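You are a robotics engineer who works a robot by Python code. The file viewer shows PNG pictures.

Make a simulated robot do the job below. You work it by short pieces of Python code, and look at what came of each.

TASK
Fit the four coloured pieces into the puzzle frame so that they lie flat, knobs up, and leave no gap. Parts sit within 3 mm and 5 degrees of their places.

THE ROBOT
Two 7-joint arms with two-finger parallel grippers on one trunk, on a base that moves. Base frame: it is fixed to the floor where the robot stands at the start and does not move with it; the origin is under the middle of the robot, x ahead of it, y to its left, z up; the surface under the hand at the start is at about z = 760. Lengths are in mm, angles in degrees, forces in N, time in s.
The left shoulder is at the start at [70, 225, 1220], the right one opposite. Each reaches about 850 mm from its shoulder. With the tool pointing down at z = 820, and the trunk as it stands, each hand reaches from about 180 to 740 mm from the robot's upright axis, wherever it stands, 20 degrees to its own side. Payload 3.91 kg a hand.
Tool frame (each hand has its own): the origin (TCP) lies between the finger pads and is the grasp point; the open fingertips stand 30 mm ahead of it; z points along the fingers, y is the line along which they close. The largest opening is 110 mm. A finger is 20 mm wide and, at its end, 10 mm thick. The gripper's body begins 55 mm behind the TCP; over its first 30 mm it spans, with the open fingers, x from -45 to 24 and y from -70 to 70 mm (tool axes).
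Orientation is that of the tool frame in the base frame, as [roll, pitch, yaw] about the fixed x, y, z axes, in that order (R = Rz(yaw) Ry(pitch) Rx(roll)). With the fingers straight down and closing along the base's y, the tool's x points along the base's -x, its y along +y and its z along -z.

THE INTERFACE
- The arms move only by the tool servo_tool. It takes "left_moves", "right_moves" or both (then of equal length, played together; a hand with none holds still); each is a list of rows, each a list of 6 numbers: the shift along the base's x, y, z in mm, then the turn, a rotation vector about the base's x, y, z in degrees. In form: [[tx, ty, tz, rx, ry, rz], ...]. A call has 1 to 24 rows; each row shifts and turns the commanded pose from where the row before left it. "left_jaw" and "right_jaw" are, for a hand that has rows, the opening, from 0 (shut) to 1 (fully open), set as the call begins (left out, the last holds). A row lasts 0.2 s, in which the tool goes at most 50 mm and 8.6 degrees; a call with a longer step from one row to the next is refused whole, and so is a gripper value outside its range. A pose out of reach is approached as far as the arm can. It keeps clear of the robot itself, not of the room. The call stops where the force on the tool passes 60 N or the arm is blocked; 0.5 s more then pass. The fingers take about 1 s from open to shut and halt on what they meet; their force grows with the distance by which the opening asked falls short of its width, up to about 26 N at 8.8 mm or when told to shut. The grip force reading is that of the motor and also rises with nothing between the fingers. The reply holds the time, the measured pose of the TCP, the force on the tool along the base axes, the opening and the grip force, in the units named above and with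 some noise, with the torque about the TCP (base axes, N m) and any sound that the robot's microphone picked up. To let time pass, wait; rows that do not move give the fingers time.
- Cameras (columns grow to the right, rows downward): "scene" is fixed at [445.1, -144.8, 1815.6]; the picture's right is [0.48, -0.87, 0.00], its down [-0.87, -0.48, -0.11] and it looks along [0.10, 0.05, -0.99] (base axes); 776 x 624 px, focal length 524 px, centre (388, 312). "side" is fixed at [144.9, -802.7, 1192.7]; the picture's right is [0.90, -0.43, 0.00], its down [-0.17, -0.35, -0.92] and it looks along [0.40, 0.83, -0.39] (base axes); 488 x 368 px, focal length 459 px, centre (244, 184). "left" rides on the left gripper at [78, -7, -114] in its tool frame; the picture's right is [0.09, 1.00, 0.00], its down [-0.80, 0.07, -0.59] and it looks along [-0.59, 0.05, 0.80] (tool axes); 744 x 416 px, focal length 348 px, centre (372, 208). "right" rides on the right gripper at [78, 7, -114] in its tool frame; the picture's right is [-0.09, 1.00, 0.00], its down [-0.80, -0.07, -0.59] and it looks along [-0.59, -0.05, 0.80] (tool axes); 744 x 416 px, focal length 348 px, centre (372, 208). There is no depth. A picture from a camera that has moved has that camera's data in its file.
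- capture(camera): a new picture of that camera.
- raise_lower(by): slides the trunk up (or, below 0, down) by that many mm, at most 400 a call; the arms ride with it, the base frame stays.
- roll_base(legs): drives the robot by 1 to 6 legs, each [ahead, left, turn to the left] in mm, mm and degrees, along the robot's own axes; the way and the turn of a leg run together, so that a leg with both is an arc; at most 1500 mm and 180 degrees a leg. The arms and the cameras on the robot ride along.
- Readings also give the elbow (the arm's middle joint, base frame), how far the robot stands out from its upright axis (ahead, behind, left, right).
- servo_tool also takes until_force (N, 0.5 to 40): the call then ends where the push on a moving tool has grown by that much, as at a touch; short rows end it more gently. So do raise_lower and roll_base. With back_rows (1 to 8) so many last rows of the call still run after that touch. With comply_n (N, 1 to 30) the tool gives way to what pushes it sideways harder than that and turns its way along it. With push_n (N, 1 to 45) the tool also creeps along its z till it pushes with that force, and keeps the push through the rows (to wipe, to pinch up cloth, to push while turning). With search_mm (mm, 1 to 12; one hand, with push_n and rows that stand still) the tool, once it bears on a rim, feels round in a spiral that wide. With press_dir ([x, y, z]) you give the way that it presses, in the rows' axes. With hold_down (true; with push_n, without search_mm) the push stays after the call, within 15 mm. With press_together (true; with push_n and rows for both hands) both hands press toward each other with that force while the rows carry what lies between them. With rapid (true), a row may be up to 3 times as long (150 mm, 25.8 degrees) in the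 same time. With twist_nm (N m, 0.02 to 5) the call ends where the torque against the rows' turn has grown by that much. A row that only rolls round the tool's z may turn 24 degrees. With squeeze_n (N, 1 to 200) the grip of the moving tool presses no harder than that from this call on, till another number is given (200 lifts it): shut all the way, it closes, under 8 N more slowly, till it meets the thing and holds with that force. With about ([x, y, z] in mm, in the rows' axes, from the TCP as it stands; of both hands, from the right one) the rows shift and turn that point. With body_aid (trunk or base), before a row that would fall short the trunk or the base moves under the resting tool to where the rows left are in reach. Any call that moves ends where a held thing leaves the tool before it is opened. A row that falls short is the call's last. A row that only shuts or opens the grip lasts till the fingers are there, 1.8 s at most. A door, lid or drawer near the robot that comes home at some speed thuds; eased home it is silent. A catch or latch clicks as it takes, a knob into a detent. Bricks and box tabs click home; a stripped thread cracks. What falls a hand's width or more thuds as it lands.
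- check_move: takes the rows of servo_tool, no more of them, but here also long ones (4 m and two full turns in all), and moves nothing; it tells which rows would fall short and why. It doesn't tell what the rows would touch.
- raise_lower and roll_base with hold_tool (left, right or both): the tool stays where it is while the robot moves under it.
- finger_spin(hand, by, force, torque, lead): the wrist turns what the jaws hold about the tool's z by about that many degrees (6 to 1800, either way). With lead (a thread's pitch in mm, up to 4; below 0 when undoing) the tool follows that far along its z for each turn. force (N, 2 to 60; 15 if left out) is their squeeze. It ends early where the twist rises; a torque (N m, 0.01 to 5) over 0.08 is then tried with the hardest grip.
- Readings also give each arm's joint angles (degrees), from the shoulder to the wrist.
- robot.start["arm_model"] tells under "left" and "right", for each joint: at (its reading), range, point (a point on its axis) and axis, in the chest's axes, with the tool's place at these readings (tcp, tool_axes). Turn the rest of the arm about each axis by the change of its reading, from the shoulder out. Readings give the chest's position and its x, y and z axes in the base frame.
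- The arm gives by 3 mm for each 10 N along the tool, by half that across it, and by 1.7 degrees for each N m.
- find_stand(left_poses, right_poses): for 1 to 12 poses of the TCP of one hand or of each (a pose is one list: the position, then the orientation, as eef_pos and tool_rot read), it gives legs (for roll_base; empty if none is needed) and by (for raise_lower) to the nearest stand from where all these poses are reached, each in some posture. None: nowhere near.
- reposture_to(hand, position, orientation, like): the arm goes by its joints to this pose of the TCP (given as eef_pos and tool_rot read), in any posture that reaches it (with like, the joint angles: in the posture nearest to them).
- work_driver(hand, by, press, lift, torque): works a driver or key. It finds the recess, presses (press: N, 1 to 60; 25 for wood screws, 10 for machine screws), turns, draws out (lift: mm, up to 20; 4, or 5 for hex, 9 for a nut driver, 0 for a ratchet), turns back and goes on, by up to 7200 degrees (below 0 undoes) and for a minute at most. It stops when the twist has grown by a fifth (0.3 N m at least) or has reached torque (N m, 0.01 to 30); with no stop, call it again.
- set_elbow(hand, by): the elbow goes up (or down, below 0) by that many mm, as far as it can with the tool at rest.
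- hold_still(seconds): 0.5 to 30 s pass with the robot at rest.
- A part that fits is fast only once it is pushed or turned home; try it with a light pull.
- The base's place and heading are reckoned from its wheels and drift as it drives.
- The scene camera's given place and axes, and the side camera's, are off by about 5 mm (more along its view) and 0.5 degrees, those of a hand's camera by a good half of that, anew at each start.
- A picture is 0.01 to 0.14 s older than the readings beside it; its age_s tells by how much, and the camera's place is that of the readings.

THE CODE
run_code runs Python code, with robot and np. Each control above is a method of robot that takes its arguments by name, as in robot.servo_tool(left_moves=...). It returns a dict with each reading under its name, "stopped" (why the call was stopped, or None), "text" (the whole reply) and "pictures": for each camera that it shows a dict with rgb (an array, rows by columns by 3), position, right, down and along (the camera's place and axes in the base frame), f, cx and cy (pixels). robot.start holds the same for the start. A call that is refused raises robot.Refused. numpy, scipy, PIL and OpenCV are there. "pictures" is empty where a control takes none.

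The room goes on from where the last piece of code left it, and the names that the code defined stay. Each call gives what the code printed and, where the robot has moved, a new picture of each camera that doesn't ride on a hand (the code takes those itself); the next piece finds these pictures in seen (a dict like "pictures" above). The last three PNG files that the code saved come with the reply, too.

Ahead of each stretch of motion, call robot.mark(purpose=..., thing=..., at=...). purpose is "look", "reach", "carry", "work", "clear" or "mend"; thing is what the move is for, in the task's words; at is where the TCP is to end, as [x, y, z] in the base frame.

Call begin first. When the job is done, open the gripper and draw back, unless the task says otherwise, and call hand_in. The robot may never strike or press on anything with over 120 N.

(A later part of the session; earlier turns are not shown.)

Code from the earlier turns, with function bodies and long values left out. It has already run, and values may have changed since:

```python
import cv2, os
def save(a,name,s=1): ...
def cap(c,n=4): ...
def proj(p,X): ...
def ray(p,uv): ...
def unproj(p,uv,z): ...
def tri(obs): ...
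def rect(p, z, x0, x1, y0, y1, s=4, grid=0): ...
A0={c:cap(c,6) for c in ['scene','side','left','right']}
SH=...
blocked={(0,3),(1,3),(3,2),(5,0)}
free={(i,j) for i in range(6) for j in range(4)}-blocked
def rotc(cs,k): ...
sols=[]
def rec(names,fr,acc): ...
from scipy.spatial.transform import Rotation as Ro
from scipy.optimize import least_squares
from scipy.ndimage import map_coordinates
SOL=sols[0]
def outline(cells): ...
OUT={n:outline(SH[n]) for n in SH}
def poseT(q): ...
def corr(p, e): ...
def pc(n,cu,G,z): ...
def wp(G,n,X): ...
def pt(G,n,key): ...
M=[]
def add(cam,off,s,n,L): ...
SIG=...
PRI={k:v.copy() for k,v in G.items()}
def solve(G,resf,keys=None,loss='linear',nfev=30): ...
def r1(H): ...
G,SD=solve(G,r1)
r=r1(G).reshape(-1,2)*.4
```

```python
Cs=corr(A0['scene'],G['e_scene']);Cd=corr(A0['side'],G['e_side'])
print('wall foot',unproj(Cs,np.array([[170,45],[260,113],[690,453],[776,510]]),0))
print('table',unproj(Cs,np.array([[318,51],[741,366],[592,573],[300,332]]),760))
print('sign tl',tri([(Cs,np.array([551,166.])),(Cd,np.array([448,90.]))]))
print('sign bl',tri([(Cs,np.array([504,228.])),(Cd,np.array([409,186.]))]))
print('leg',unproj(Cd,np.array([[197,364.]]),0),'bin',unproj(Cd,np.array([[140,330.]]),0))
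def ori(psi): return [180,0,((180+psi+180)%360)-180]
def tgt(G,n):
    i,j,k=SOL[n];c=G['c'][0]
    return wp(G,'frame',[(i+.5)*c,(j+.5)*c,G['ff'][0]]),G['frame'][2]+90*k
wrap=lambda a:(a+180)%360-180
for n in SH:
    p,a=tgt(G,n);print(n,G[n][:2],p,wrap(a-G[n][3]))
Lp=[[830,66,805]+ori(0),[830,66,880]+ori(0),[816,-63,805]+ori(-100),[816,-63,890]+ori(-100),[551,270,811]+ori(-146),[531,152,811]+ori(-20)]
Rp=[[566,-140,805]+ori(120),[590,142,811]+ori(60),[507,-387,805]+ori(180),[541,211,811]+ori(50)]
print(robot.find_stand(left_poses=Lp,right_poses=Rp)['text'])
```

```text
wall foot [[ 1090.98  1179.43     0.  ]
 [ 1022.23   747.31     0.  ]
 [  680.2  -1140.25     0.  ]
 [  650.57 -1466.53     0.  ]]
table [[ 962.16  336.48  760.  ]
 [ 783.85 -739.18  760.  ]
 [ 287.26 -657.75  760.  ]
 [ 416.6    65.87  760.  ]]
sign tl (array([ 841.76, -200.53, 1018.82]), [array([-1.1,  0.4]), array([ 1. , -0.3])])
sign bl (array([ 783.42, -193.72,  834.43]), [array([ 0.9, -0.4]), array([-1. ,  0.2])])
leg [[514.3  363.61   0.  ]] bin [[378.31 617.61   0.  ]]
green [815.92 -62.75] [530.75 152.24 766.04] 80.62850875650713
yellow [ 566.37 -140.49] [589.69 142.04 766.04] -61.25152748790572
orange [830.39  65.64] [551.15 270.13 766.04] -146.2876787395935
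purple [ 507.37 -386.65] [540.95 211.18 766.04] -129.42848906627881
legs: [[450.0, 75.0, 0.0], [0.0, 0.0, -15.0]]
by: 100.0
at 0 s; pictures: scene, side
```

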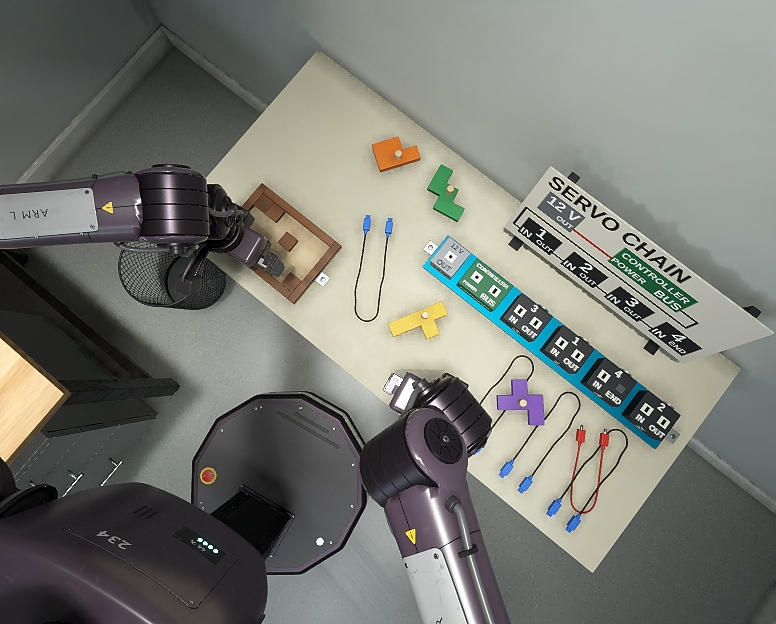

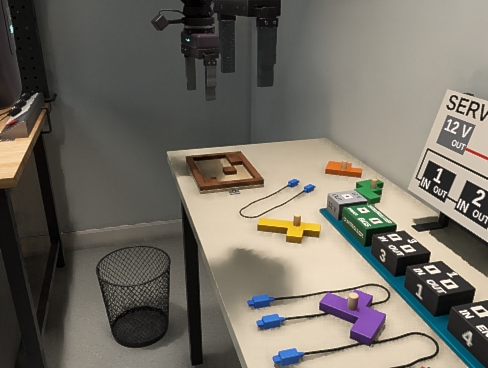

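```python
for p in Lp:
    r=robot.find_stand(left_poses=[p]);print('L',p,r['text'].replace('\n',' '))
for p in Rp:
    r=robot.find_stand(right_poses=[p]);print('R',p,r['text'].replace('\n',' '))
S=robot.start
def chk(hand,wps,shift=(0,0,0),S=None,psi0=0):
    S=S or robot.start
    p=np.array(S[hand+'_eef_pos']);a=psi0;rows=[]
    for w in wps:
        q=np.array(w[:3],float)-shift
        rows.append([*map(float,q-p),0,0,float(w[3]-a)]);p=q;a=w[3]
    return robot.check_move(**{hand+'_moves':rows})['text']
for sh in [(130,0,0),(180,0,0),(220,-30,0)]:
    print(sh,chk('left',[[830,66,880,0],[830,66,805,0],[830,66,860,0],[551,270,860,-146],[551,270,811,-146],[551,270,860,-146],[816,-63,880,-100],[816,-63,805,-100],[816,-63,880,-100],[531,152,860,-20],[531,152,811,-20]],sh))
for sh in [(0,0,0),(130,0,0),(180,0,0)]:
    print(sh,chk('right',[[566,-140,880,120],[566,-140,805,120],[566,-140,860,120],[590,142,860,60],[590,142,811,60],[590,142,860,60],[507,-387,880,180],[507,-387,805,180],[507,-387,870,180],[541,211,870,50],[541,211,811,50]],sh))
```

```text
L [830, 66, 805, 180, 0, -180] legs: [[300.0, -75.0, 0.0]] by: 0.0
L [830, 66, 880, 180, 0, -180] legs: [[300.0, 0.0, 0.0]] by: 0.0
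L [816, -63, 805, 180, 0, 80] legs: [[300.0, -150.0, 0.0]] by: 0.0
L [816, -63, 890, 180, 0, 80] legs: [[300.0, -75.0, 0.0]] by: 0.0
L [551, 270, 811, 180, 0, 34] legs: [] by: 0.0
L [531, 152, 811, 180, 0, 160] legs: [] by: 0.0
R [566, -140, 805, 180, 0, -60] legs: [] by: -100.0
R [590, 142, 811, 180, 0, -120] legs: [[150.0, 75.0, 0.0]] by: 0.0
R [507, -387, 805, 180, 0, 0] legs: [] by: 0.0
R [541, 211, 811, 180, 0, -130] legs: [[75.0, 75.0, 0.0], [0.0, 0.0, 15.0]] by: 0.0
(130, 0, 0) left hand would fall short: row 1, 2, 3, 4, 7, 8, 9, 10 (row 1: joint 3 at its end (1 is at the shoulder); short by 45.0 mm and 0.0 degrees; another posture of the arm reaches the last pose; with body_aid the robot looks for a place from which the rows are in reach)
(180, 0, 0) left hand would fall short: row 2, 3, 7, 8, 9, 10 (row 2: joint 3 at its end (1 is at the shoulder); short by 25.0 mm and 0.0 degrees; another posture of the arm reaches the last pose; with body_aid the robot looks for a place from which the rows are in reach)
(220, -30, 0) left hand would fall short: row 8 (row 8: the arm would meet the robot's body; short by 11.0 mm and 0.0 degrees; another posture of the arm reaches the last pose; with body_aid the robot looks for a place from which the rows are in reach)
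(0, 0, 0) right hand would fall short: row 1, 2, 3, 4, 5, 6, 7, 8, 10, 11 (row 1: joint 1, 2 at its end (1 is at the shoulder); short by 116.0 mm and 51.0 degrees; no clear posture reaches the last pose from here; it does with the base 141.0 mm ahead and 141.0 to the left; with body_aid the robot looks for a place from which the rows are in reach)
(130, 0, 0) right hand would fall short: row 1, 2, 3, 4, 5, 6, 7, 10, 11 (row 1: joint 1, 2 at its end (1 is at the shoulder); short by 34.0 mm and 17.0 degrees; no clear posture reaches the last pose from here; it does with the base 71.0 mm ahead and 71.0 to the left; it does with the tool turned by [11.0, -10.0, 0.0] degrees about the base axes; with body_aid the robot looks for a place from which the rows are in reach)
(180, 0, 0) right hand would fall short: row 1, 2, 3, 4, 5, 6, 7, 10, 11 (row 1: joint 1, 2 at its end (1 is at the shoulder); short by 12.0 mm and 6.0 degrees; no clear posture reaches the last pose from here; it does with the base 71.0 mm ahead and 71.0 to the left; it does with the tool turned by [15.0, 1.0, 0.0] degrees about the base axes; with body_aid the robot looks for a place from which the rows are in reach)
at 0 s; pictures: scene, side
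```

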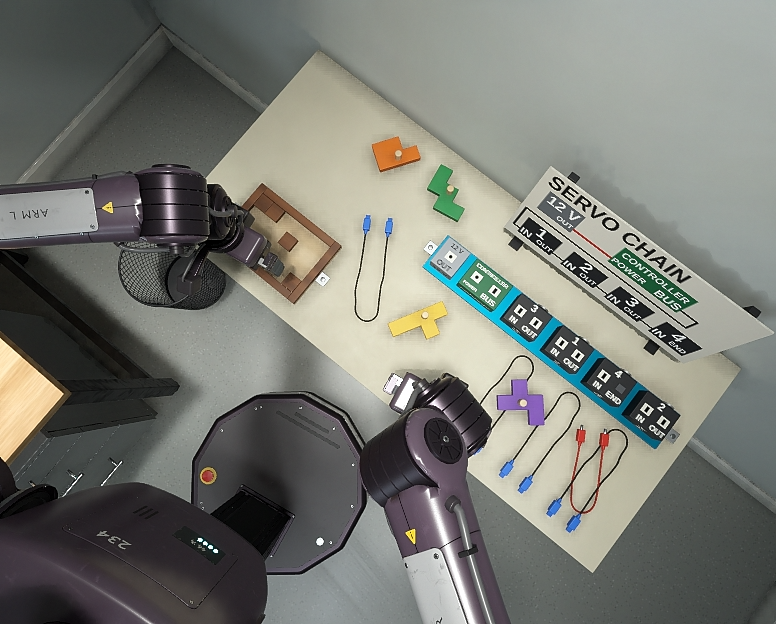

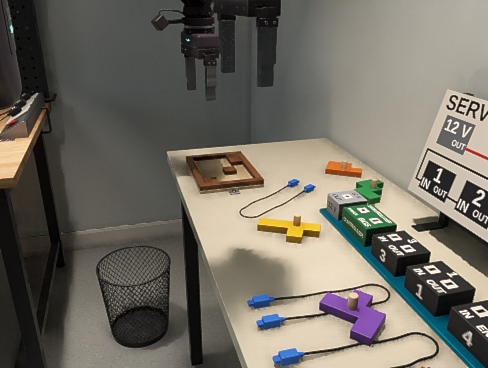

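```python
import time
for z in (250,300,350):
    print(z,unproj(Cs,np.array([[280,482],[243,485],[295,520],[337,408]]),z).round(0).tolist())
def torob(w,st):
    bx,by,h,dz=st;c,s=np.cos(np.radians(h)),np.sin(np.radians(h))
    x,y=w[0]-bx,w[1]-by
    return [c*x+s*y,-s*x+c*y,w[2]-dz,w[3]-h]
def pp(a,b,p0,p1): return [[*a,880,p0],[*a,805,p0],[*a,860,p0],[*b,860,p1],[*b,811,p1],[*b,860,p1]]
seq=pp((830,66),(551,270),-20,-166)+pp((816,-63),(531,152),-120,-40)+pp((566,-140),(590,142),-60,-121)+pp((507,-387),(541,211),-80,-209)
t0=time.time()
for st in [(200,-200,0,0),(200,-200,-10,0),(200,-200,-20,0),(200,-250,-10,0),(150,-200,-20,0),(200,-150,-30,0),(250,-200,-10,0),(200,-200,-10,-80),(200,-200,-10,80)]:
    print(st,chk('left',[torob(w,st) for w in seq])[:200],round(time.time()-t0,1))
```

```text
250 [[-5.0, -2.0, 250.0], [-65.0, 88.0, 250.0], [-76.0, -94.0, 250.0], [261.0, -43.0, 250.0]]
300 [[9.0, -7.0, 300.0], [-49.0, 81.0, 300.0], [-59.0, -96.0, 300.0], [267.0, -46.0, 300.0]]
350 [[24.0, -11.0, 350.0], [-33.0, 74.0, 350.0], [-43.0, -97.0, 350.0], [273.0, -49.0, 350.0]]
(200, -200, 0, 0) left hand would fall short: row 19, 20, 21 (row 19: the arm would meet the robot's body; short by 11.0 mm and 1.0 degrees; another posture of the arm reaches the last pose; with body_aid the robot loo 3.6
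Traceback (most recent call last):
  File "code7", line 13, in <module>
    print(st,chk('left',[torob(w,st) for w in seq])[:200],round(time.time()-t0,1))
             ~~~^^^^^^^^^^^^^^^^^^^^^^^^^^^^^^^^^^^
  File "code6", line 13, in chk
    return robot.check_move(**{hand+'_moves':rows})['text']
           ~~~~~~~~~~~~~~~~^^^^^^^^^^^^^^^^^^^^^^^^
Refused: row 24 goes too far
at 0 s; pictures: scene, side
```

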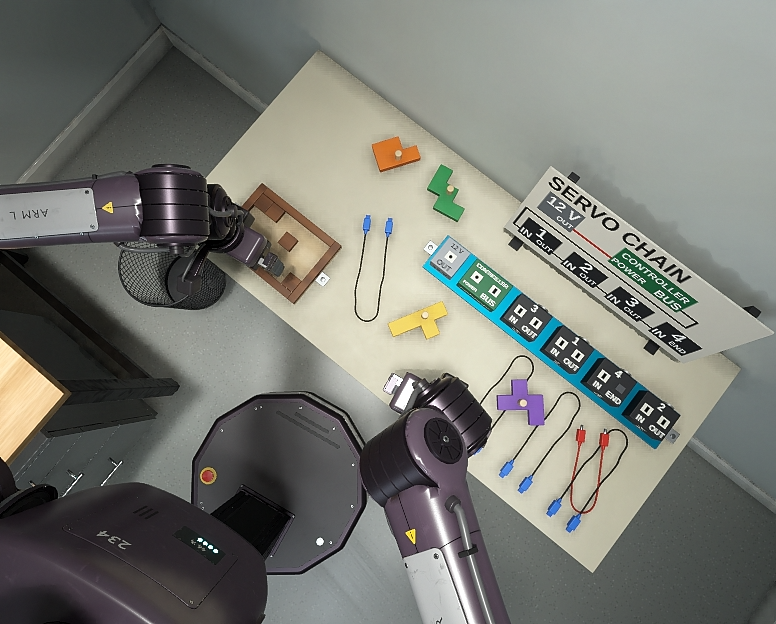

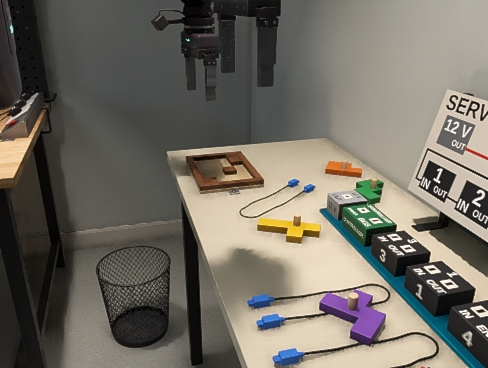

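```python
seq=seq[:-1]
for st in [(200,-250,0,0),(200,-200,-10,0),(200,-200,-20,0),(200,-250,-10,0),(150,-200,-20,0),(200,-150,-30,0),(170,-250,-10,0),(200,-200,-10,-60),(200,-200,-10,60)]:
  for sq in (seq[:12],seq[12:]):
    try: print(st,chk('left',[torob(w,st) for w in sq])[:160])
    except Exception as e: print(st,e)
```

```text
(200, -250, 0, 0) every row is in reach
(200, -250, 0, 0) every row is in reach
(200, -200, -10, 0) every row is in reach
(200, -200, -10, 0) every row is in reach
(200, -200, -20, 0) every row is in reach
(200, -200, -20, 0) every row is in reach
(200, -250, -10, 0) every row is in reach
(200, -250, -10, 0) every row is in reach
(150, -200, -20, 0) every row is in reach
(150, -200, -20, 0) every row is in reach
(200, -150, -30, 0) every row is in reach
(200, -150, -30, 0) left hand would fall short: row 10, 11 (row 10: joint 4 at its end (1 is at the shoulder); short by 266.0 mm and 58.0 degrees; another posture of the arm reache
(170, -250, -10, 0) every row is in reach
(170, -250, -10, 0) every row is in reach
(200, -200, -10, -60) left hand would fall short: row 4, 7, 8, 9 (row 4: joint 5 at its end (1 is at the shoulder); short by 119.0 mm and 50.0 degrees; another posture of the arm rea
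(200, -200, -10, -60) left hand would fall short: row 4, 7, 8, 9, 10 (row 4: joint 3, 5 at its end (1 is at the shoulder); short by 37.0 mm and 8.0 degrees; another posture of the ar
(200, -200, -10, 60) every row is in reach
(200, -200, -10, 60) every row is in reach
at 0 s; pictures: scene, side
```

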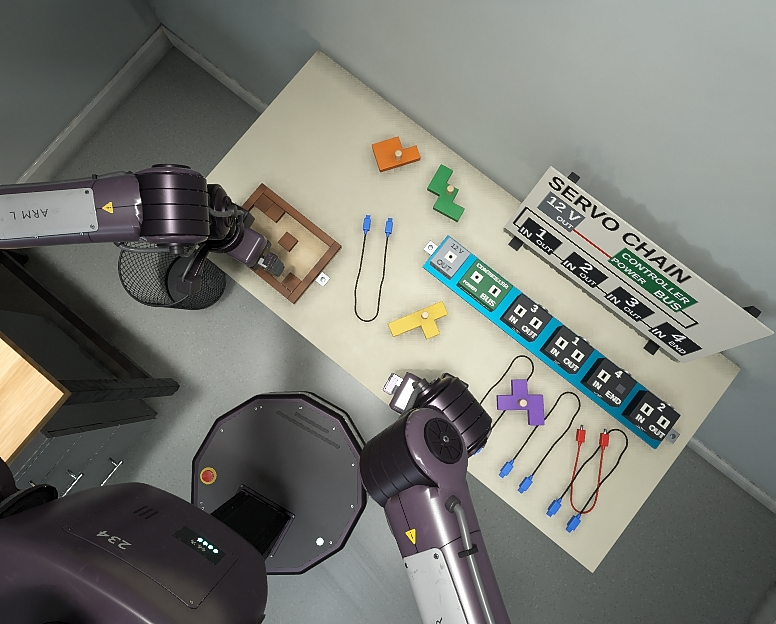

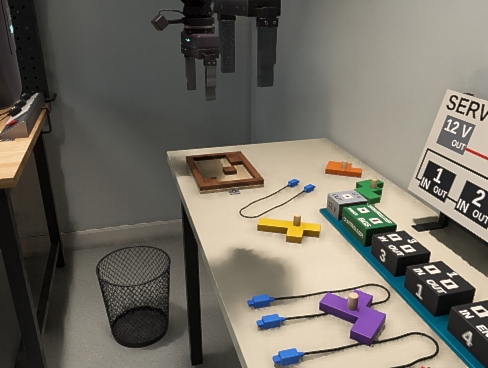

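```python
def objT(G,n):
    if n=='frame': return poseT([*G[n][:2],G['z0'][0],G[n][2],0,0])
    R,t=poseT(G[n]);return R,t+[0,0,G['z0'][0]]
def kind(n): return n.split('_')[0]
def segs(G,n):
    c=G['c'][0];L=[];n=kind(n)
    def loop(V,z):
        for k in range(len(V)): L.append([[*V[k],z],[*V[(k+1)%len(V)],z]])
    rc=lambda a,b,c_,d:[(a,b),(c_,b),(c_,d),(a,d)]
    if n=='frame':
        g=G['fg'][0];w=G['fw'][0]+g;b=G['bg'][0];h=G['fh'][0];f=G['ff'][0]
        loop(rc(-w,-w,6*c+w,4*c+w),h);loop(rc(-w,-w,6*c+w,4*c+w),f)
        V=[(-g,-g),(5*c+b,-g),(5*c+b,c-b),(6*c+g,c-b),(6*c+g,4*c+g),(2*c-b,4*c+g),(2*c-b,3*c+b),(-g,3*c+b)]
        loop(V,h);loop(V,f)
        V=rc(3*c+b,2*c+b,4*c-b,3*c-b);loop(V,h);loop(V,f)
    else:
        V=OUT[n][0]*c-OUT[n][1]*G['g'][0]
        loop(V,G['t'][0]);loop(V,0)
        a=np.arange(16)*np.pi/8;r=G['kr'][0]/np.cos(np.pi/16)
        V=np.c_[r*np.cos(a),r*np.sin(a)];loop(V,G['t'][0]+G['kh'][0]);loop(V,G['t'][0])
    return np.array(L)
def boxes(G,n):
    c=G['c'][0];n=kind(n);B=[]
    if n=='frame':
        g=G['fg'][0];w=G['fw'][0]+g;b=G['bg'][0];h=G['fh'][0]
        B=[[-w,-w,0,6*c+w,-g,h],[-w,4*c+g,0,6*c+w,4*c+w,h],[-w,-w,0,-g,4*c+w,h],[6*c+g,-w,0,6*c+w,4*c+w,h],
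           [5*c+b,-w,0,6*c+w,c-b,h],[-w,3*c+b,0,2*c-b,4*c+w,h],[3*c+b,2*c+b,0,4*c-b,3*c-b,h]]
    else:
        h=c/2-G['g'][0];t=G['t'][0];cs=set(SH[n])
        for (i,j) in cs:
            for (a,b) in((1,0),(0,1)):
                if (i+a,j+b) in cs: B.append([i*c-h,j*c-h,0,(i+a)*c+h,(j+b)*c+h,t])
        r=G['kr'][0]
        for a in np.radians([15,30,45,60,75]): B.append([-r*np.cos(a),-r*np.sin(a),t,r*np.cos(a),r*np.sin(a),t+G['kh'][0]])
    return np.array(B,float)
def hit(o,X,R,t,B,sh=.08):
    o=(o-t)@R;X=(X-t)@R;d=X-o;d[np.abs(d)<1e-9]=1e-9
    a=(B[None,:,:3]+sh-o)/d[:,None];b=(B[None,:,3:]-sh-o)/d[:,None]
    t0=np.minimum(a,b).max(-1);t1=np.maximum(a,b).min(-1)
    return ((t0<t1)&(t0<1)&(t1>0)).any(1)
def gboxes(w):
    h=w/2;B=[[-50,-85,-90,29,85,-50]]
    for s in(1,-1):
        for (th,z0,z1,xw) in((14,10,33,13),(20,-12,15,14),(31,-60,-5,16)):
            y=sorted([s*(h-2.5),s*(h+th)]);B.append([-xw,y[0],z0,xw,y[1],z1])
    return np.array(B,float)
def vcam(G,v):
    p=corr(v['p'],G['e_'+v['cam']])
    if 'j_'+v['id'] in G: p=corr(p,G['j_'+v['id']])
    if v.get('old') and 'odo' in G:
        R,t=poseT(G['odo']);c0=np.array([600,0,760.])
        p['position']=R@(p['position']-c0)+c0+t
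        for k in('right','down','along'):p[k]=R@p[k]
    return p
def match(G,v,rng=3.,step=3.,sep=2.6,only=None,thr=7):
    p=vcam(G,v);o=p['position'];img=v['p']['rgb'];H,W=img.shape[:2]
    occ=[(*objT(G,n),boxes(G,n)) for n in v['objs']]
    if 'tool' in v: occ.append((v['tool'][0],v['tool'][1],gboxes(v['tool'][2])))
    rec=[];dense=[]
    for n in v['objs']:
        R,t=objT(G,n);S=segs(G,n)@R.T+t
        if ((S-o)@p['along']).min()<20: continue
        U=proj(p,S);ln=np.linalg.norm(U[:,1]-U[:,0],axis=1)
        for st,out in((step,rec),(1.,dense)):
            k=np.clip((ln/st).astype(int),1,600)
            si=np.repeat(np.arange(len(S)),k);f=np.concatenate([(np.arange(m)+.5)/m for m in k])
            X=S[si,0]+f[:,None]*(S[si,1]-S[si,0]);uv=proj(p,X)
            ok=(uv[:,0]>5)&(uv[:,0]<W-5)&(uv[:,1]>5)&(uv[:,1]<H-5)
            for R_,t_,B in occ: ok&=~hit(o,X,R_,t_,B)
            if 'mask' in v: ok&=~v['mask'](uv)
            d=(U[si,1]-U[si,0])/ln[si,None];nr=np.c_[d[:,1],-d[:,0]]
            out.append((n,si[ok],f[ok],uv[ok],nr[ok]))
    D=np.concatenate([d[3] for d in dense]);res=[]
    from scipy.spatial import cKDTree
    if len(D)==0: return []
    T=cKDTree(D)
    if 'sp' not in v:
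        from scipy.ndimage import spline_filter
        v['sp']=[spline_filter(img[...,c]) for c in range(3)]
    for n,si,f,uv,nr in rec:
        if (only and n not in only) or len(si)==0: continue
        ok=np.ones(len(si),bool)
        for s in (-sep,-1.3,1.3,sep): ok&=T.query(uv+s*nr)[0]>.85
        ss=np.arange(-rng-.75,rng+.76,.25)
        Q=uv[:,None]+ss[None,:,None]*nr[:,None];tg=np.c_[-nr[:,1],nr[:,0]]
        pr=np.mean([np.stack([map_coordinates(v['sp'][c],[Q[...,1]+a*tg[:,1:2]-.5,Q[...,0]+a*tg[:,0:1]-.5],order=3,prefilter=False,mode='nearest') for c in range(3)],-1) for a in(-1,0,1)],0)
        g=np.linalg.norm(pr[:,4:]-pr[:,:-4],axis=-1);s2=ss[2:-2]
        k=np.argmax(g*np.exp(-.5*(s2/(1.5*rng))**2)*np.c_[np.zeros(len(g)),(g[:,1:-1]>=g[:,2:])&(g[:,1:-1]>=g[:,:-2]),np.zeros(len(g))],1)
        ok&=(k>0)&(k<len(s2)-1);k=np.clip(k,1,len(s2)-2);i=np.arange(len(k))
        a,b,c_=g[i,k-1],g[i,k],g[i,k+1];ok&=b>thr
        s=s2[k]+.25*np.clip(.5*(a-c_)/(a-2*b+c_-1e-9),-1,1)
        if ok.any(): res.append((n,si[ok],f[ok],(uv+s[:,None]*nr)[ok],nr[ok]))
    return res
def eres(G,v,m,cache=None):
    p=vcam(G,v);out=[]
    for n,si,f,uv,nr in m:
        if cache is not None and n in cache: S=cache[n]
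        else:
            R,t=objT(G,n);S=segs(G,n)@R.T+t
            if cache is not None: cache[n]=S
        X=S[si,0]+f[:,None]*(S[si,1]-S[si,0])
        out.append(((proj(p,X)-uv)*nr).sum(1))
    return np.concatenate(out) if out else np.zeros(0)
def efit(G,views,keys=None,rngs=(2.5,1.5),only=None,extra=None):
    for rng in rngs:
        ms=[match(G,v,rng,only=only) for v in views]
        def rf(H):
            ch={};r=np.concatenate([eres(H,v,m,ch) for v,m in zip(views,ms)])
            k=max(.3,rng/5);r=np.sign(r)*k*np.sqrt(np.log1p((r/k)**2))/.5
            return np.r_[r,extra(H)] if extra else r
        G,SD=solve(G,rf,keys,nfev=15)
    for v,m in zip(views,ms):
        v['m']=m
    return G,SD
def rep(G,views):
    for v in views:
        r=eres(G,v,v['m']);print(v['id'],len(r),'med',round(float(np.median(np.abs(r))),2),end=' | ')
    print()
def draw(G,v,name,box=None,s=2,extra=()):
    img=v['p']['rgb'];H,W=img.shape[:2];box=box or (0,0,W,H)
    im=cv2.resize(np.clip(img[box[1]:box[3],box[0]:box[2]],0,255).astype(np.uint8),None,fx=s,fy=s,interpolation=cv2.INTER_CUBIC)
    p=vcam(G,v);o=p['position']
    occ=[(*objT(G,n),boxes(G,n)) for n in v['objs']]
    if 'tool' in v: occ.append((v['tool'][0],v['tool'][1],gboxes(v['tool'][2])))
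    for n in v['objs']:
        R,t=objT(G,n);S=segs(G,n)@R.T+t
        X=np.concatenate([a+np.linspace(0,1,max(2,int(np.linalg.norm(b-a)/1.5)))[:,None]*(b-a) for a,b in S])
        ok=(X-o)@p['along']>20
        for R_,t_,B in occ: ok&=~hit(o,X,R_,t_,B)
        for u in ((proj(p,X[ok])-box[:2])*s).astype(int):
            if 0<=u[0]<im.shape[1] and 0<=u[1]<im.shape[0]: im[max(u[1]-1,0):u[1]+1,max(u[0]-1,0):u[0]+1]=(0,255,255)
    save(im,name)
def toolof(r,h='left'): return (Ro.from_euler('xyz',r[h+'_tool_rot'],degrees=True).as_matrix(),np.array(r[h+'_eef_pos'],float),r[h+'_width'])
ALL=['frame','green','yellow','orange','purple']
V0=[dict(id='sc0',cam='scene',p=A0['scene'],objs=ALL,old=1,mask=lambda uv:(uv[:,0]<287)&(uv[:,1]>200+(uv[:,0]-245)*1.2)&(uv[:,1]<280)),
    dict(id='sd0',cam='side',p=A0['side'],objs=ALL,old=1,mask=lambda uv:(uv[:,0]>325)&(uv[:,0]<372)&(uv[:,1]>188)&(uv[:,1]<215)),
    dict(id='l0',cam='left',p=A0['left'],objs=['frame','yellow'],old=1,tool=toolof(robot.start)),
    dict(id='r0',cam='right',p=A0['right'],objs=['frame','yellow','purple'],old=1,tool=toolof(robot.start,'right'))]
t0=time.time()
G,SD=efit(G,V0,rngs=(2,1.5,1.5));print(time.time()-t0);rep(G,V0)
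for k in G: print(k,G[k],SD[k])
draw(G,V0[2],'a.png',(260,0,550,220),5)
draw(G,V0[3],'b.png',(190,70,490,180),5)
for sq in (seq[:12],seq[12:],seq[18:]): print(chk('left',[torob(w,(180,-220,-20,0)) for w in sq])[:160])
```

```text
2.9846384525299072
sc0 364 med 0.16 | sd0 303 med 0.12 | l0 601 med 0.08 | r0 452 med 0.11 | 
c [29.95] [0.16]
g [0.63] [0.05]
t [13.28] [0.15]
kr [6.37] [0.09]
kh [21.37] [0.25]
z0 [761.08] [2.26]
ff [8.61] [0.39]
fh [18.71] [0.39]
fw [15.62] [0.11]
fg [0.53] [0.1]
bg [0.26] [0.06]
frame [513.45 292.74 -99.92] [2.35 2.54 0.16]
green [819.01 -63.33   0.   -90.32   0.     0.  ] [3.01 2.13 0.   0.46 0.   0.  ]
yellow [ 569.89 -140.1     0.   -128.61    0.      0.  ] [2.14 1.85 0.   0.18 0.   0.  ]
orange [833.63  64.74   0.   -43.85   0.     0.  ] [3.11 2.27 0.   0.56 0.   0.  ]
purple [ 510.52 -386.06    0.52  -60.23    0.09   -0.26] [2.18 2.48 0.43 0.24 0.25 0.29]
e_scene [-0.22  0.05 -2.69  0.07 -0.92  0.26] [3.45 3.45 4.54 0.19 0.19 0.16]
e_side [-0.89  0.16  5.07 -0.   -0.07  0.07] [2.78 2.18 4.77 0.07 0.15 0.1 ]
e_left [ 0.44  1.04  4.67 -0.16 -0.15 -0.3 ] [2.04 1.78 2.18 0.09 0.11 0.13]
e_right [-1.09 -1.29 -2.75 -0.42 -0.04 -0.13] [1.84 1.7  2.36 0.12 0.11 0.13]
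every row is in reach
every row is in reach
every row is in reach
at 0 s; pictures: scene, side, a.png, b.png
```

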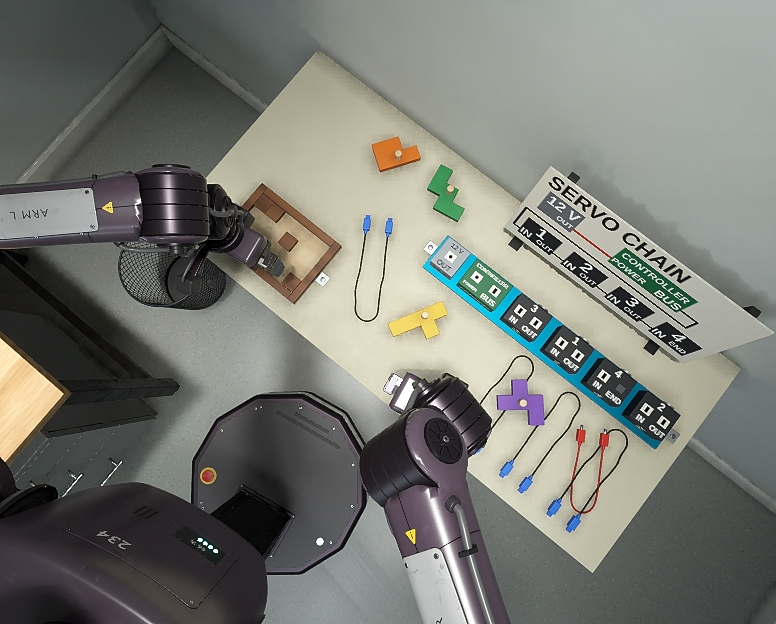

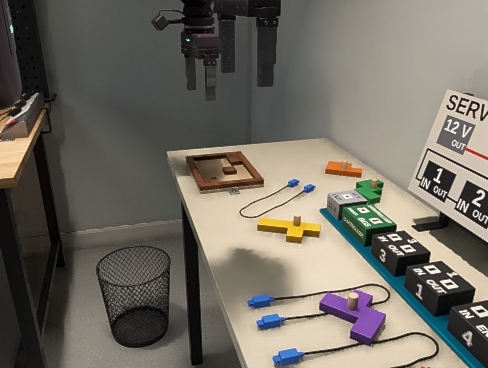

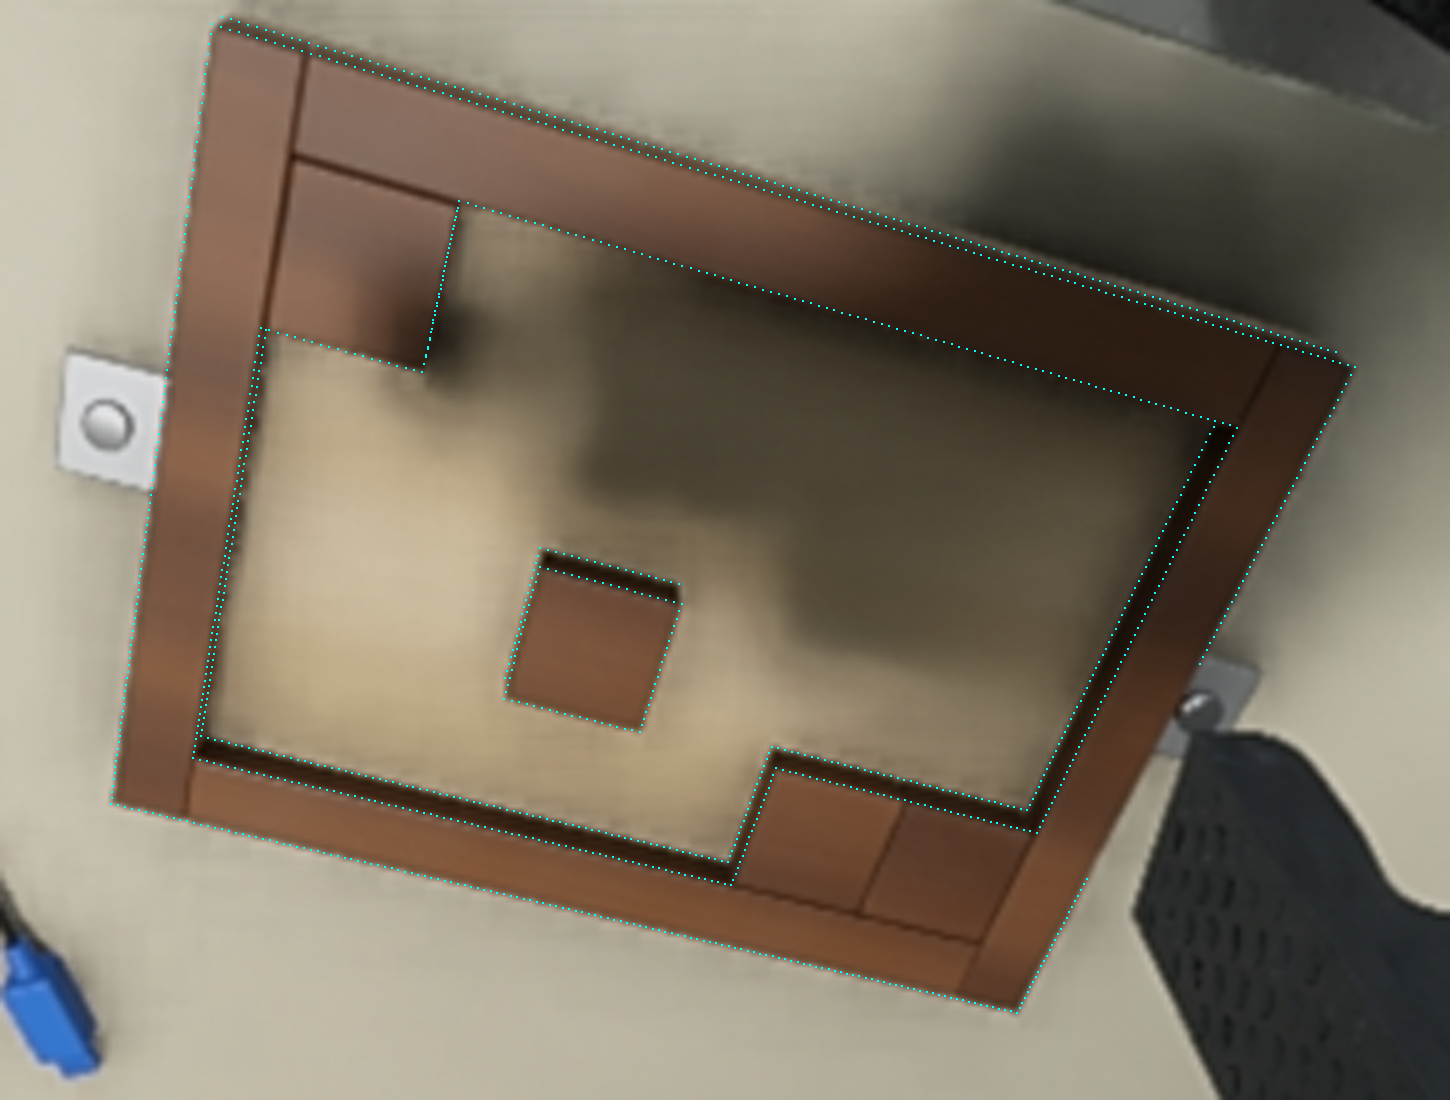

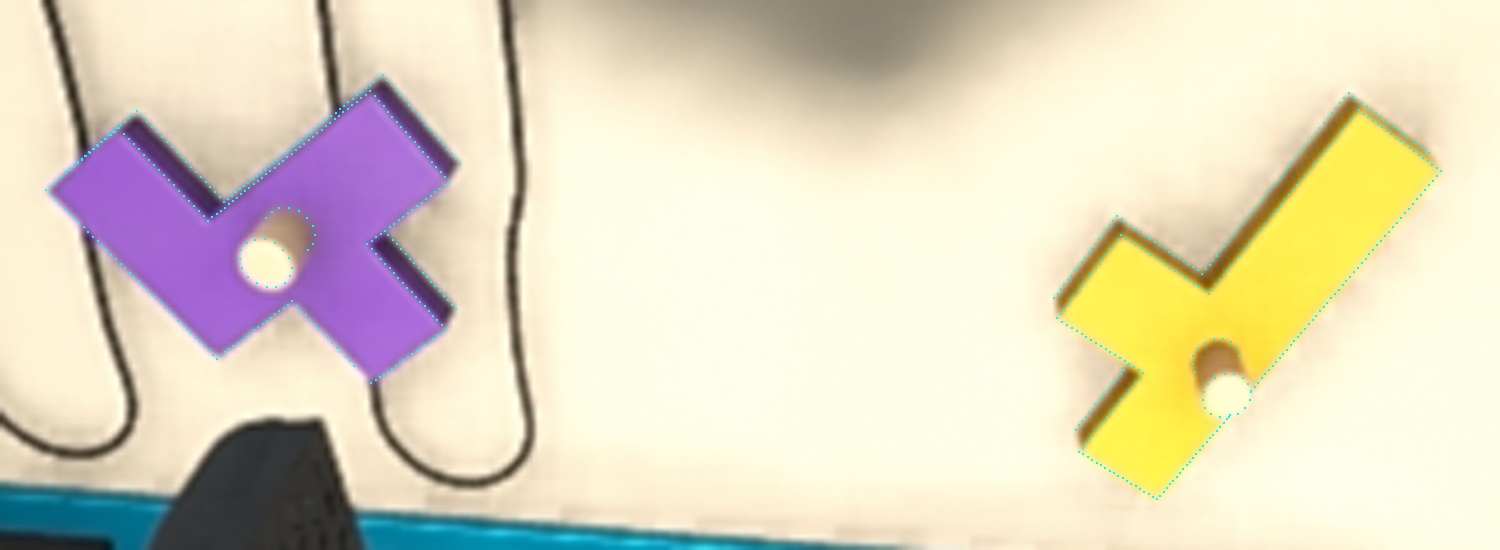

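```python
robot.mark(purpose='reach',thing='purple piece',at=[510,-386,808])
r=robot.roll_base(legs=[[216,-186,-20]])
print(r['text'])
save(cap('left',1)['rgb'],'a.png',1.5);save(cap('right',1)['rgb'],'b.png',1.5)
```

```text
clock: 2.7
left_eef_pos: [709.1, -232.7, 1002.2]
left_tool_rot: [-180.0, -0.2, 160.3]
left_wrist_force: [-0.7, -0.2, 0.3]
left_torque: [-0.03, 0.01, 0.0]
left_width: 110.1
left_grip_force: 0.0
left_joint angles: [107.9, 36.6, -105.1, 97.9, -83.8, 13.5, 150.2]
left_elbow: [610.1, 41.6, 1293.6]
right_eef_pos: [515.4, -562.0, 1103.4]
right_tool_rot: [180.0, -0.1, 160.3]
right_wrist_force: [-0.6, -0.3, -0.3]
right_torque: [0.01, 0.0, 0.03]
right_width: 109.8
right_grip_force: 0.0
right_joint angles: [-25.8, 143.3, 39.3, 118.0, -64.1, 39.6, 157.9]
right_elbow: [233.4, -655.8, 1438.3]
trunk travel left (down, up): [-715.0, 225.0]
robot x, y, heading: [184.9, -219.8, -19.6]
stands out: [547.0, 265.0, 461.0, 472.0]
chest position: [189.5, -221.1, 1219.5]
chest axes: [[0.9412, -0.3379, -0.0042], [0.3379, 0.9412, 0.0003], [0.0038, -0.0017, 1.0]]
at 3 s; pictures: scene, side, a.png, b.png
```

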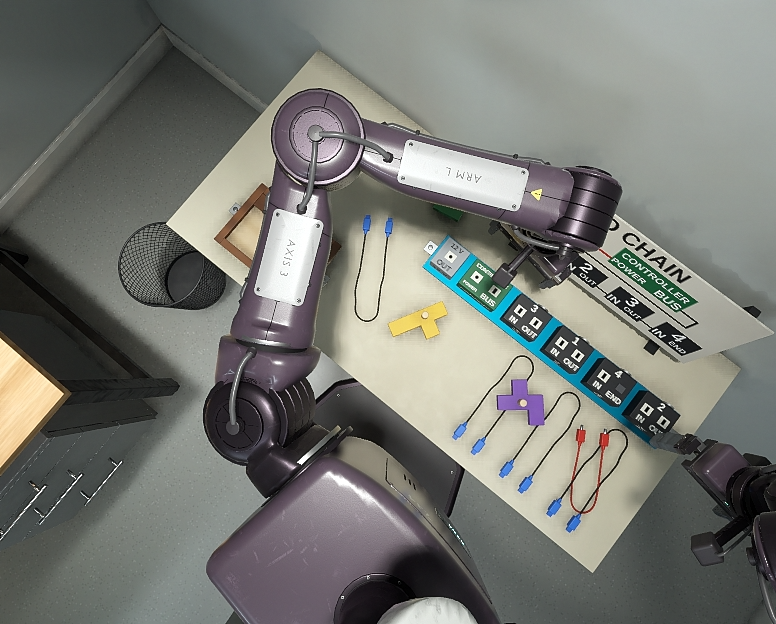

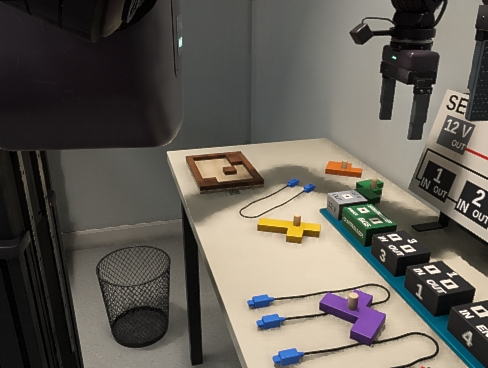

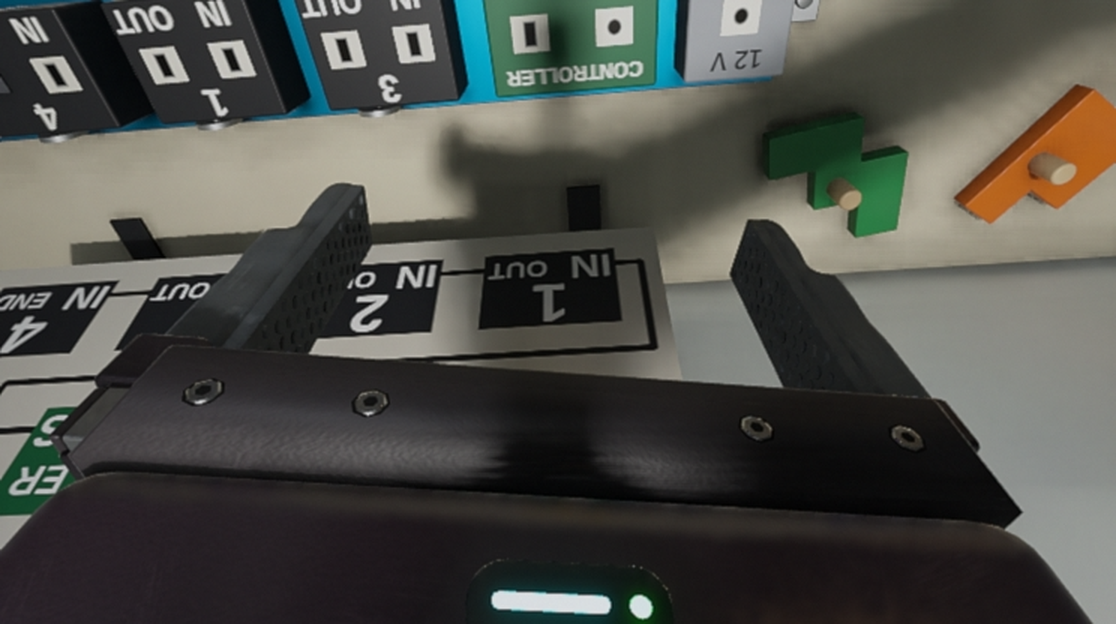

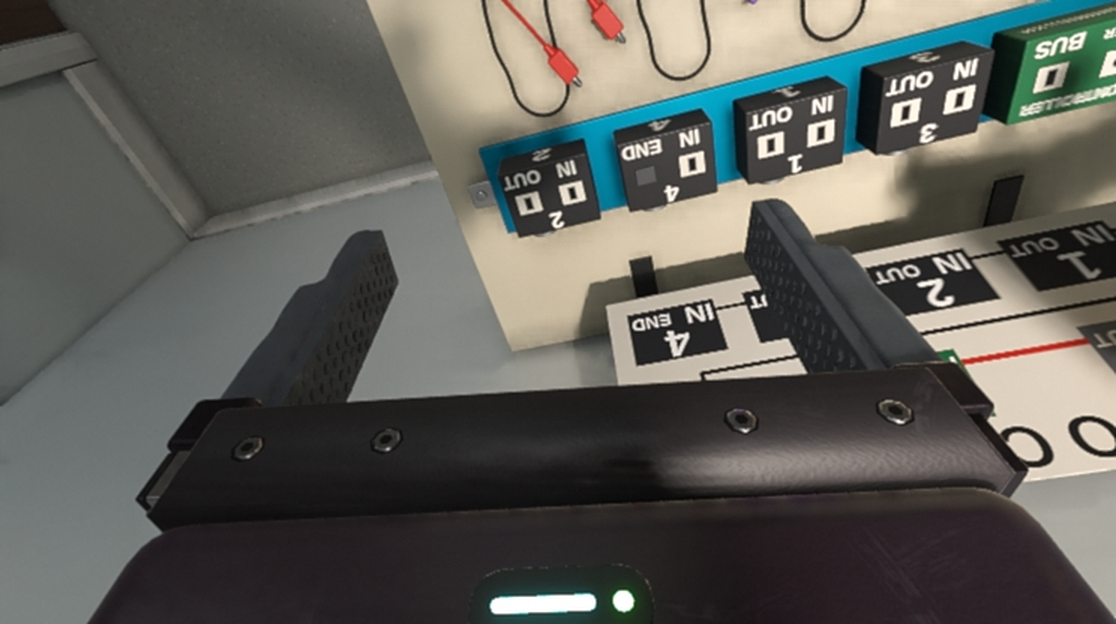

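```python
def newpar(k,v,s): G[k]=np.array(v,float);PRI[k]=np.array(v,float);SIG[k]=list(s)
def look(id,objs,n=3):
    rs=[robot.capture(camera='left') for i in range(n)]
    ps=[r['pictures']['left'] for r in rs];p=dict(ps[0])
    p['rgb']=np.mean([q['rgb'].astype(float) for q in ps],0)
    for k in ['position','right','down','along']: p[k]=np.mean([q[k] for q in ps],0)
    rr=rs[-1] if 'left_eef_pos' in rs[-1] else LAST
    return dict(id=id,cam='left',p=p,objs=list(objs),tool=toolof(rr),r=rr)
LAST=r
v1=look('l1',['green','orange'])
print(robot.capture(camera='left')['text'])
print(seen['scene']['position'])
newpar('odo',[0]*6,[8,8,1,.7,.15,.15])
newpar('j_l1',[0]*6,[8,8,8,.5,.5,.5])
H,_=efit(G,[v1],keys=['j_l1'],rngs=(8,5,3,1.5));print(H['j_l1']);rep(H,[v1])
print(vcam(H,v1)['position']-vcam(G,v1)['position'])
draw(G,v1,'a.png',(490,40,744,180),5);draw(H,v1,'b.png',(490,40,744,180),5)
def psi_of(r): return (r['left_tool_rot'][2]-180-45)%360-360+45
print(psi_of(LAST))
print(chk('left',[[510,-386,865,-60],[510,-386,806,-60],[510,-386,860,-60],[545,211,860,-190],[545,211,811,-190]],S=LAST,psi0=psi_of(LAST)))
R,t,w=v1['tool'];print((v1['p']['position']-t)@R)
R,t,w=V0[2]['tool'];print((V0[2]['p']['position']-t)@R)
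```

```text
taken
[ 445.1 -144.8 1815.6]
[ 1.69 -1.02 -0.68  0.27  0.18 -0.15]
l1 291 med 0.1 | 
[-0.76  1.94 -0.07]
-19.69999999999999
every row is in reach
[  80.08   -7.07 -113.42]
[  77.2    -5.7  -114.37]
at 3 s; pictures: scene, side, a.png, b.png
```

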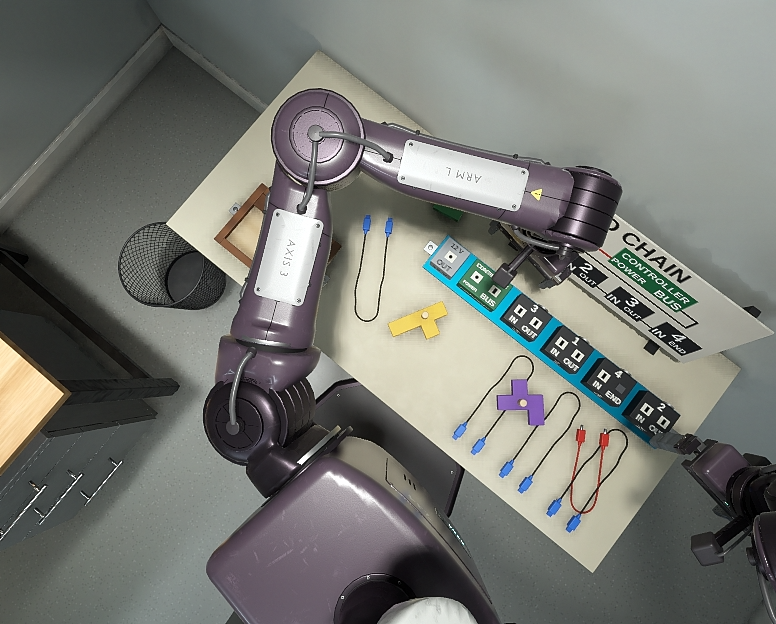

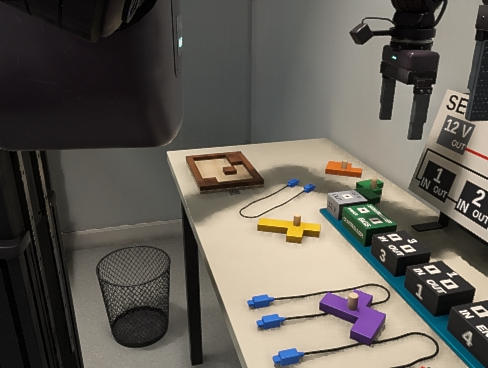

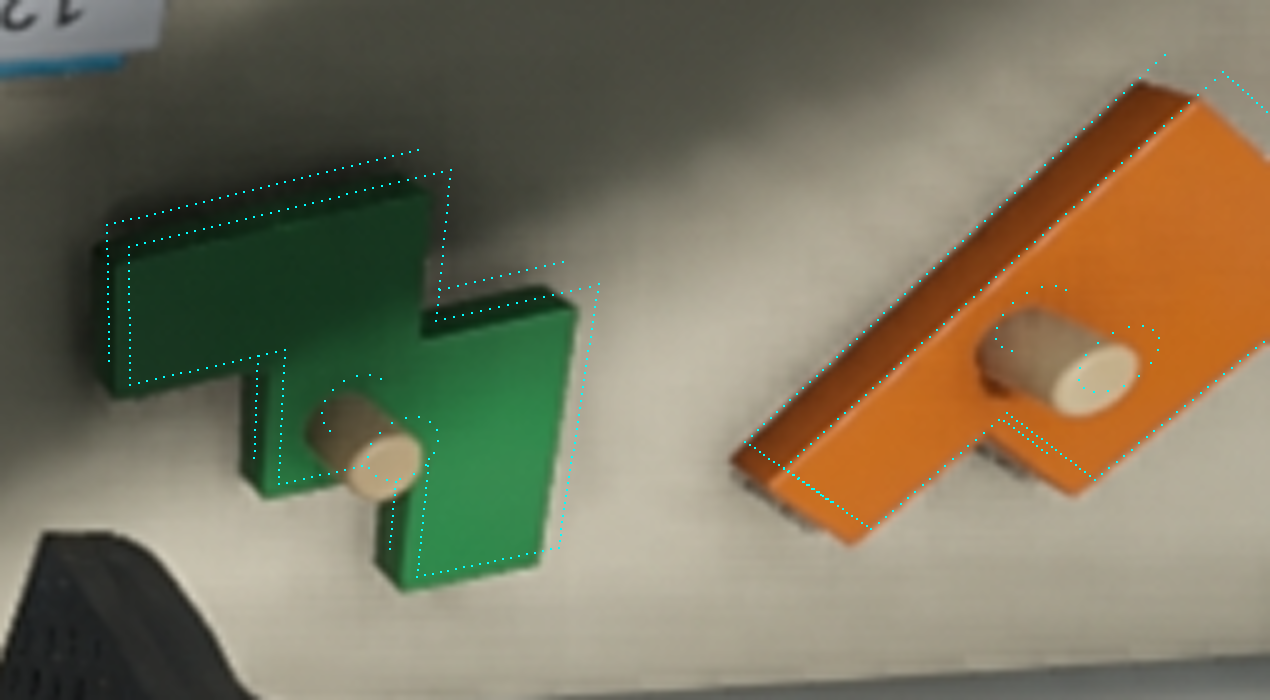

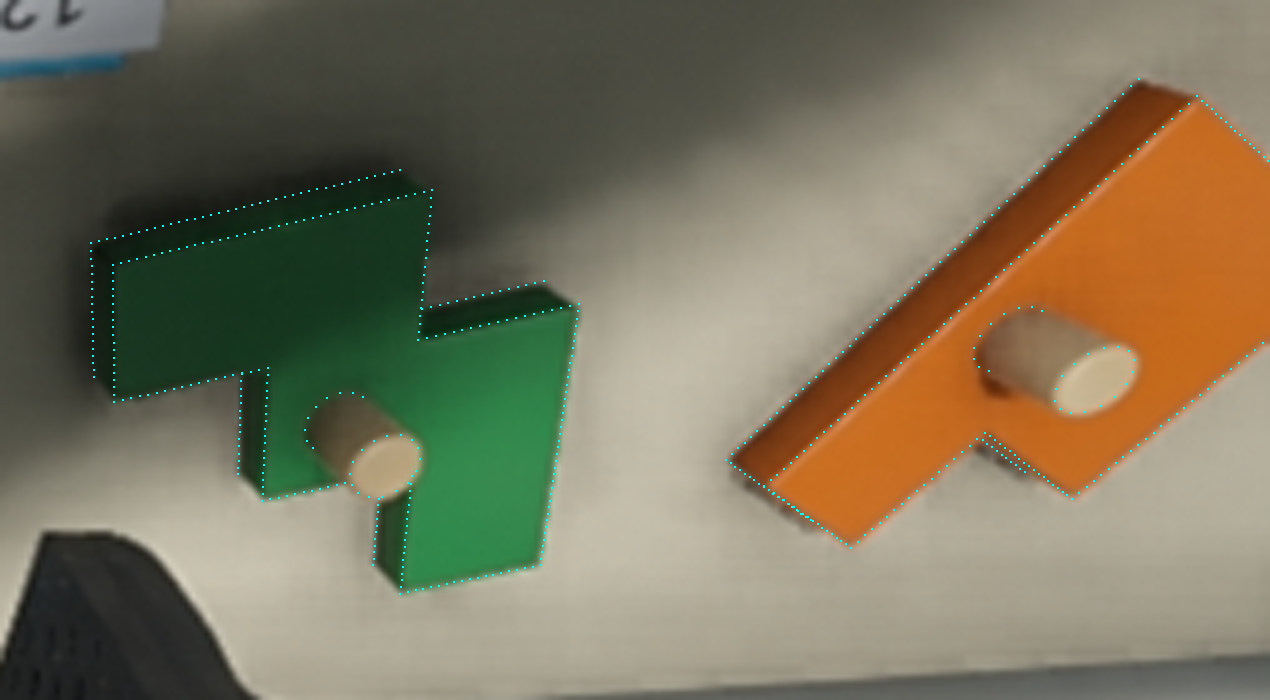

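```python
a5=np.radians(5);tl=np.radians(36.45)
rt=np.array([np.sin(a5),np.cos(a5),0]);al=np.array([-np.sin(tl)*np.cos(a5),np.sin(tl)*np.sin(a5),np.cos(tl)])
MC=np.stack([rt,np.cross(al,rt),al],1);TC=np.array([78,-7,-114.])
def tool_from(p):
    q=corr(p,np.zeros(6));R=np.stack([q['right'],q['down'],q['along']],1)@MC.T
    return R,q['position']-R@TC
def Rpsi(psi): return Ro.from_euler('xyz',[180,0,180+psi],degrees=True).as_matrix()
def psiR(R): return (np.degrees(np.arctan2(R[1,0],R[0,0]))-180-45)%360-360+45
def now(): return tool_from(robot.capture(camera='left')['pictures']['left'])
def look(id,objs,n=3):
    p=cap('left',n);R,t=tool_from(p)
    newpar('j_'+id,[0]*6,[.15,.15,.15,.03,.03,.03])
    return dict(id=id,cam='left',p=p,objs=list(objs),tool=(R,t,LAST['left_width']))
def show(r):
    R,t=now();tilt=Ro.from_matrix(R@Rpsi(psiR(R)).T).as_rotvec(degrees=True)
    print('t',r['clock'],'stop',r['stopped'],'| tcp',t,'psi %.2f'%psiR(R),'tilt',tilt[:2],'| read',r['left_eef_pos'],'F',r['left_wrist_force'],'T',r['left_torque'],'w',r['left_width'],'gf',r['left_grip_force'],'\n  j',r['left_joint angles'],'elbow',r['left_elbow'],'chest',r['chest position'])
def plan(R0,p0,wps,R1,vmax=42,wmax=8.,turn=(0,1),nmin=2,rad=25):
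    # polyline with rounded corners, eased at both ends; the turn is spread over the share 'turn' of the way
    P=[np.array(p0,float)]+[np.array(w,float) for w in wps];Q=[P[0]]
    for a,b,c in zip(P,P[1:],P[2:]):
        la,lc=np.linalg.norm(a-b),np.linalg.norm(c-b);A=b+(a-b)*min(rad/la,.5);C=b+(c-b)*min(2*rad/lc,.5)
        for s in np.linspace(0,1,12): Q.append((1-s)**2*A+2*s*(1-s)*b+s*s*C)
    Q=np.array(Q+[P[-1]]);L=np.r_[0,np.cumsum(np.linalg.norm(np.diff(Q,axis=0),axis=1)+1e-9)]
    a0,a1=psiR(R0),psiR(R1)
    t0=Ro.from_matrix(R0@Rpsi(a0).T).as_rotvec();t1=Ro.from_matrix(R1@Rpsi(a1).T).as_rotvec()
    s=np.linspace(0,1,600);X=np.stack([np.interp(s*L[-1],L,Q[:,i]) for i in range(3)],1)
    f=np.clip((s-turn[0])/(turn[1]-turn[0]),0,1)
    cost=np.r_[0,np.cumsum(np.maximum(np.linalg.norm(np.diff(X,axis=0),axis=1)/vmax,np.abs(np.diff(f))*abs(a1-a0)/wmax)+1e-12)]
    n=nmin
    while True:
        k=np.arange(n);w=np.minimum(1,np.minimum(k+1,n-k)/2.5)
        if w.sum()>=cost[-1]:break
        n+=1
    cs=np.r_[0,np.cumsum(w)]/w.sum()*cost[-1]
    Xs=np.stack([np.interp(cs,cost,X[:,i]) for i in range(3)],1);fs=np.interp(cs,cost,f)
    Rs=[Ro.from_rotvec(t0+(t1-t0)*q).as_matrix()@Rpsi(a0+(a1-a0)*q) for q in fs]
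    return [[*map(float,Xs[i+1]-Xs[i]),*map(float,Ro.from_matrix(Rs[i+1]@Rs[i].T).as_rotvec(degrees=True))] for i in range(n)]
def run(rows,**kw):
    global LAST
    LAST=robot.servo_tool(left_moves=rows,**kw);show(LAST);return LAST
v1['tool']=(*tool_from(v1['p']),110)
R,t=now();print(t,psiR(R))
rows=plan(R,t,[[513,-390,895],[513,-390,858]],Rpsi(-60),turn=(0,.9));print(len(rows))
run(rows,left_jaw=0.4)
v2=look('l2',['purple']);draw(G,v2,'a.png',s=2)
```

```text
[ 707.36 -232.11 1001.8 ] -19.745023742416492
9
t 5.6 stop None | tcp [ 510.26 -390.14  858.7 ] psi -59.73 tilt [ 0.25 -0.1 ] | read [510.2, -389.8, 860.2] F [1.3, -0.2, -0.8] T [0.0, 0.02, 0.01] w 44.3 gf 0.1 
  j [97.3, 0.0, -115.2, 99.8, -64.3, 2.9, 148.7] elbow [598.8, -149.6, 1250.1] chest [189.1, -222.9, 1219.0]
at 6 s; pictures: scene, side, a.png
```

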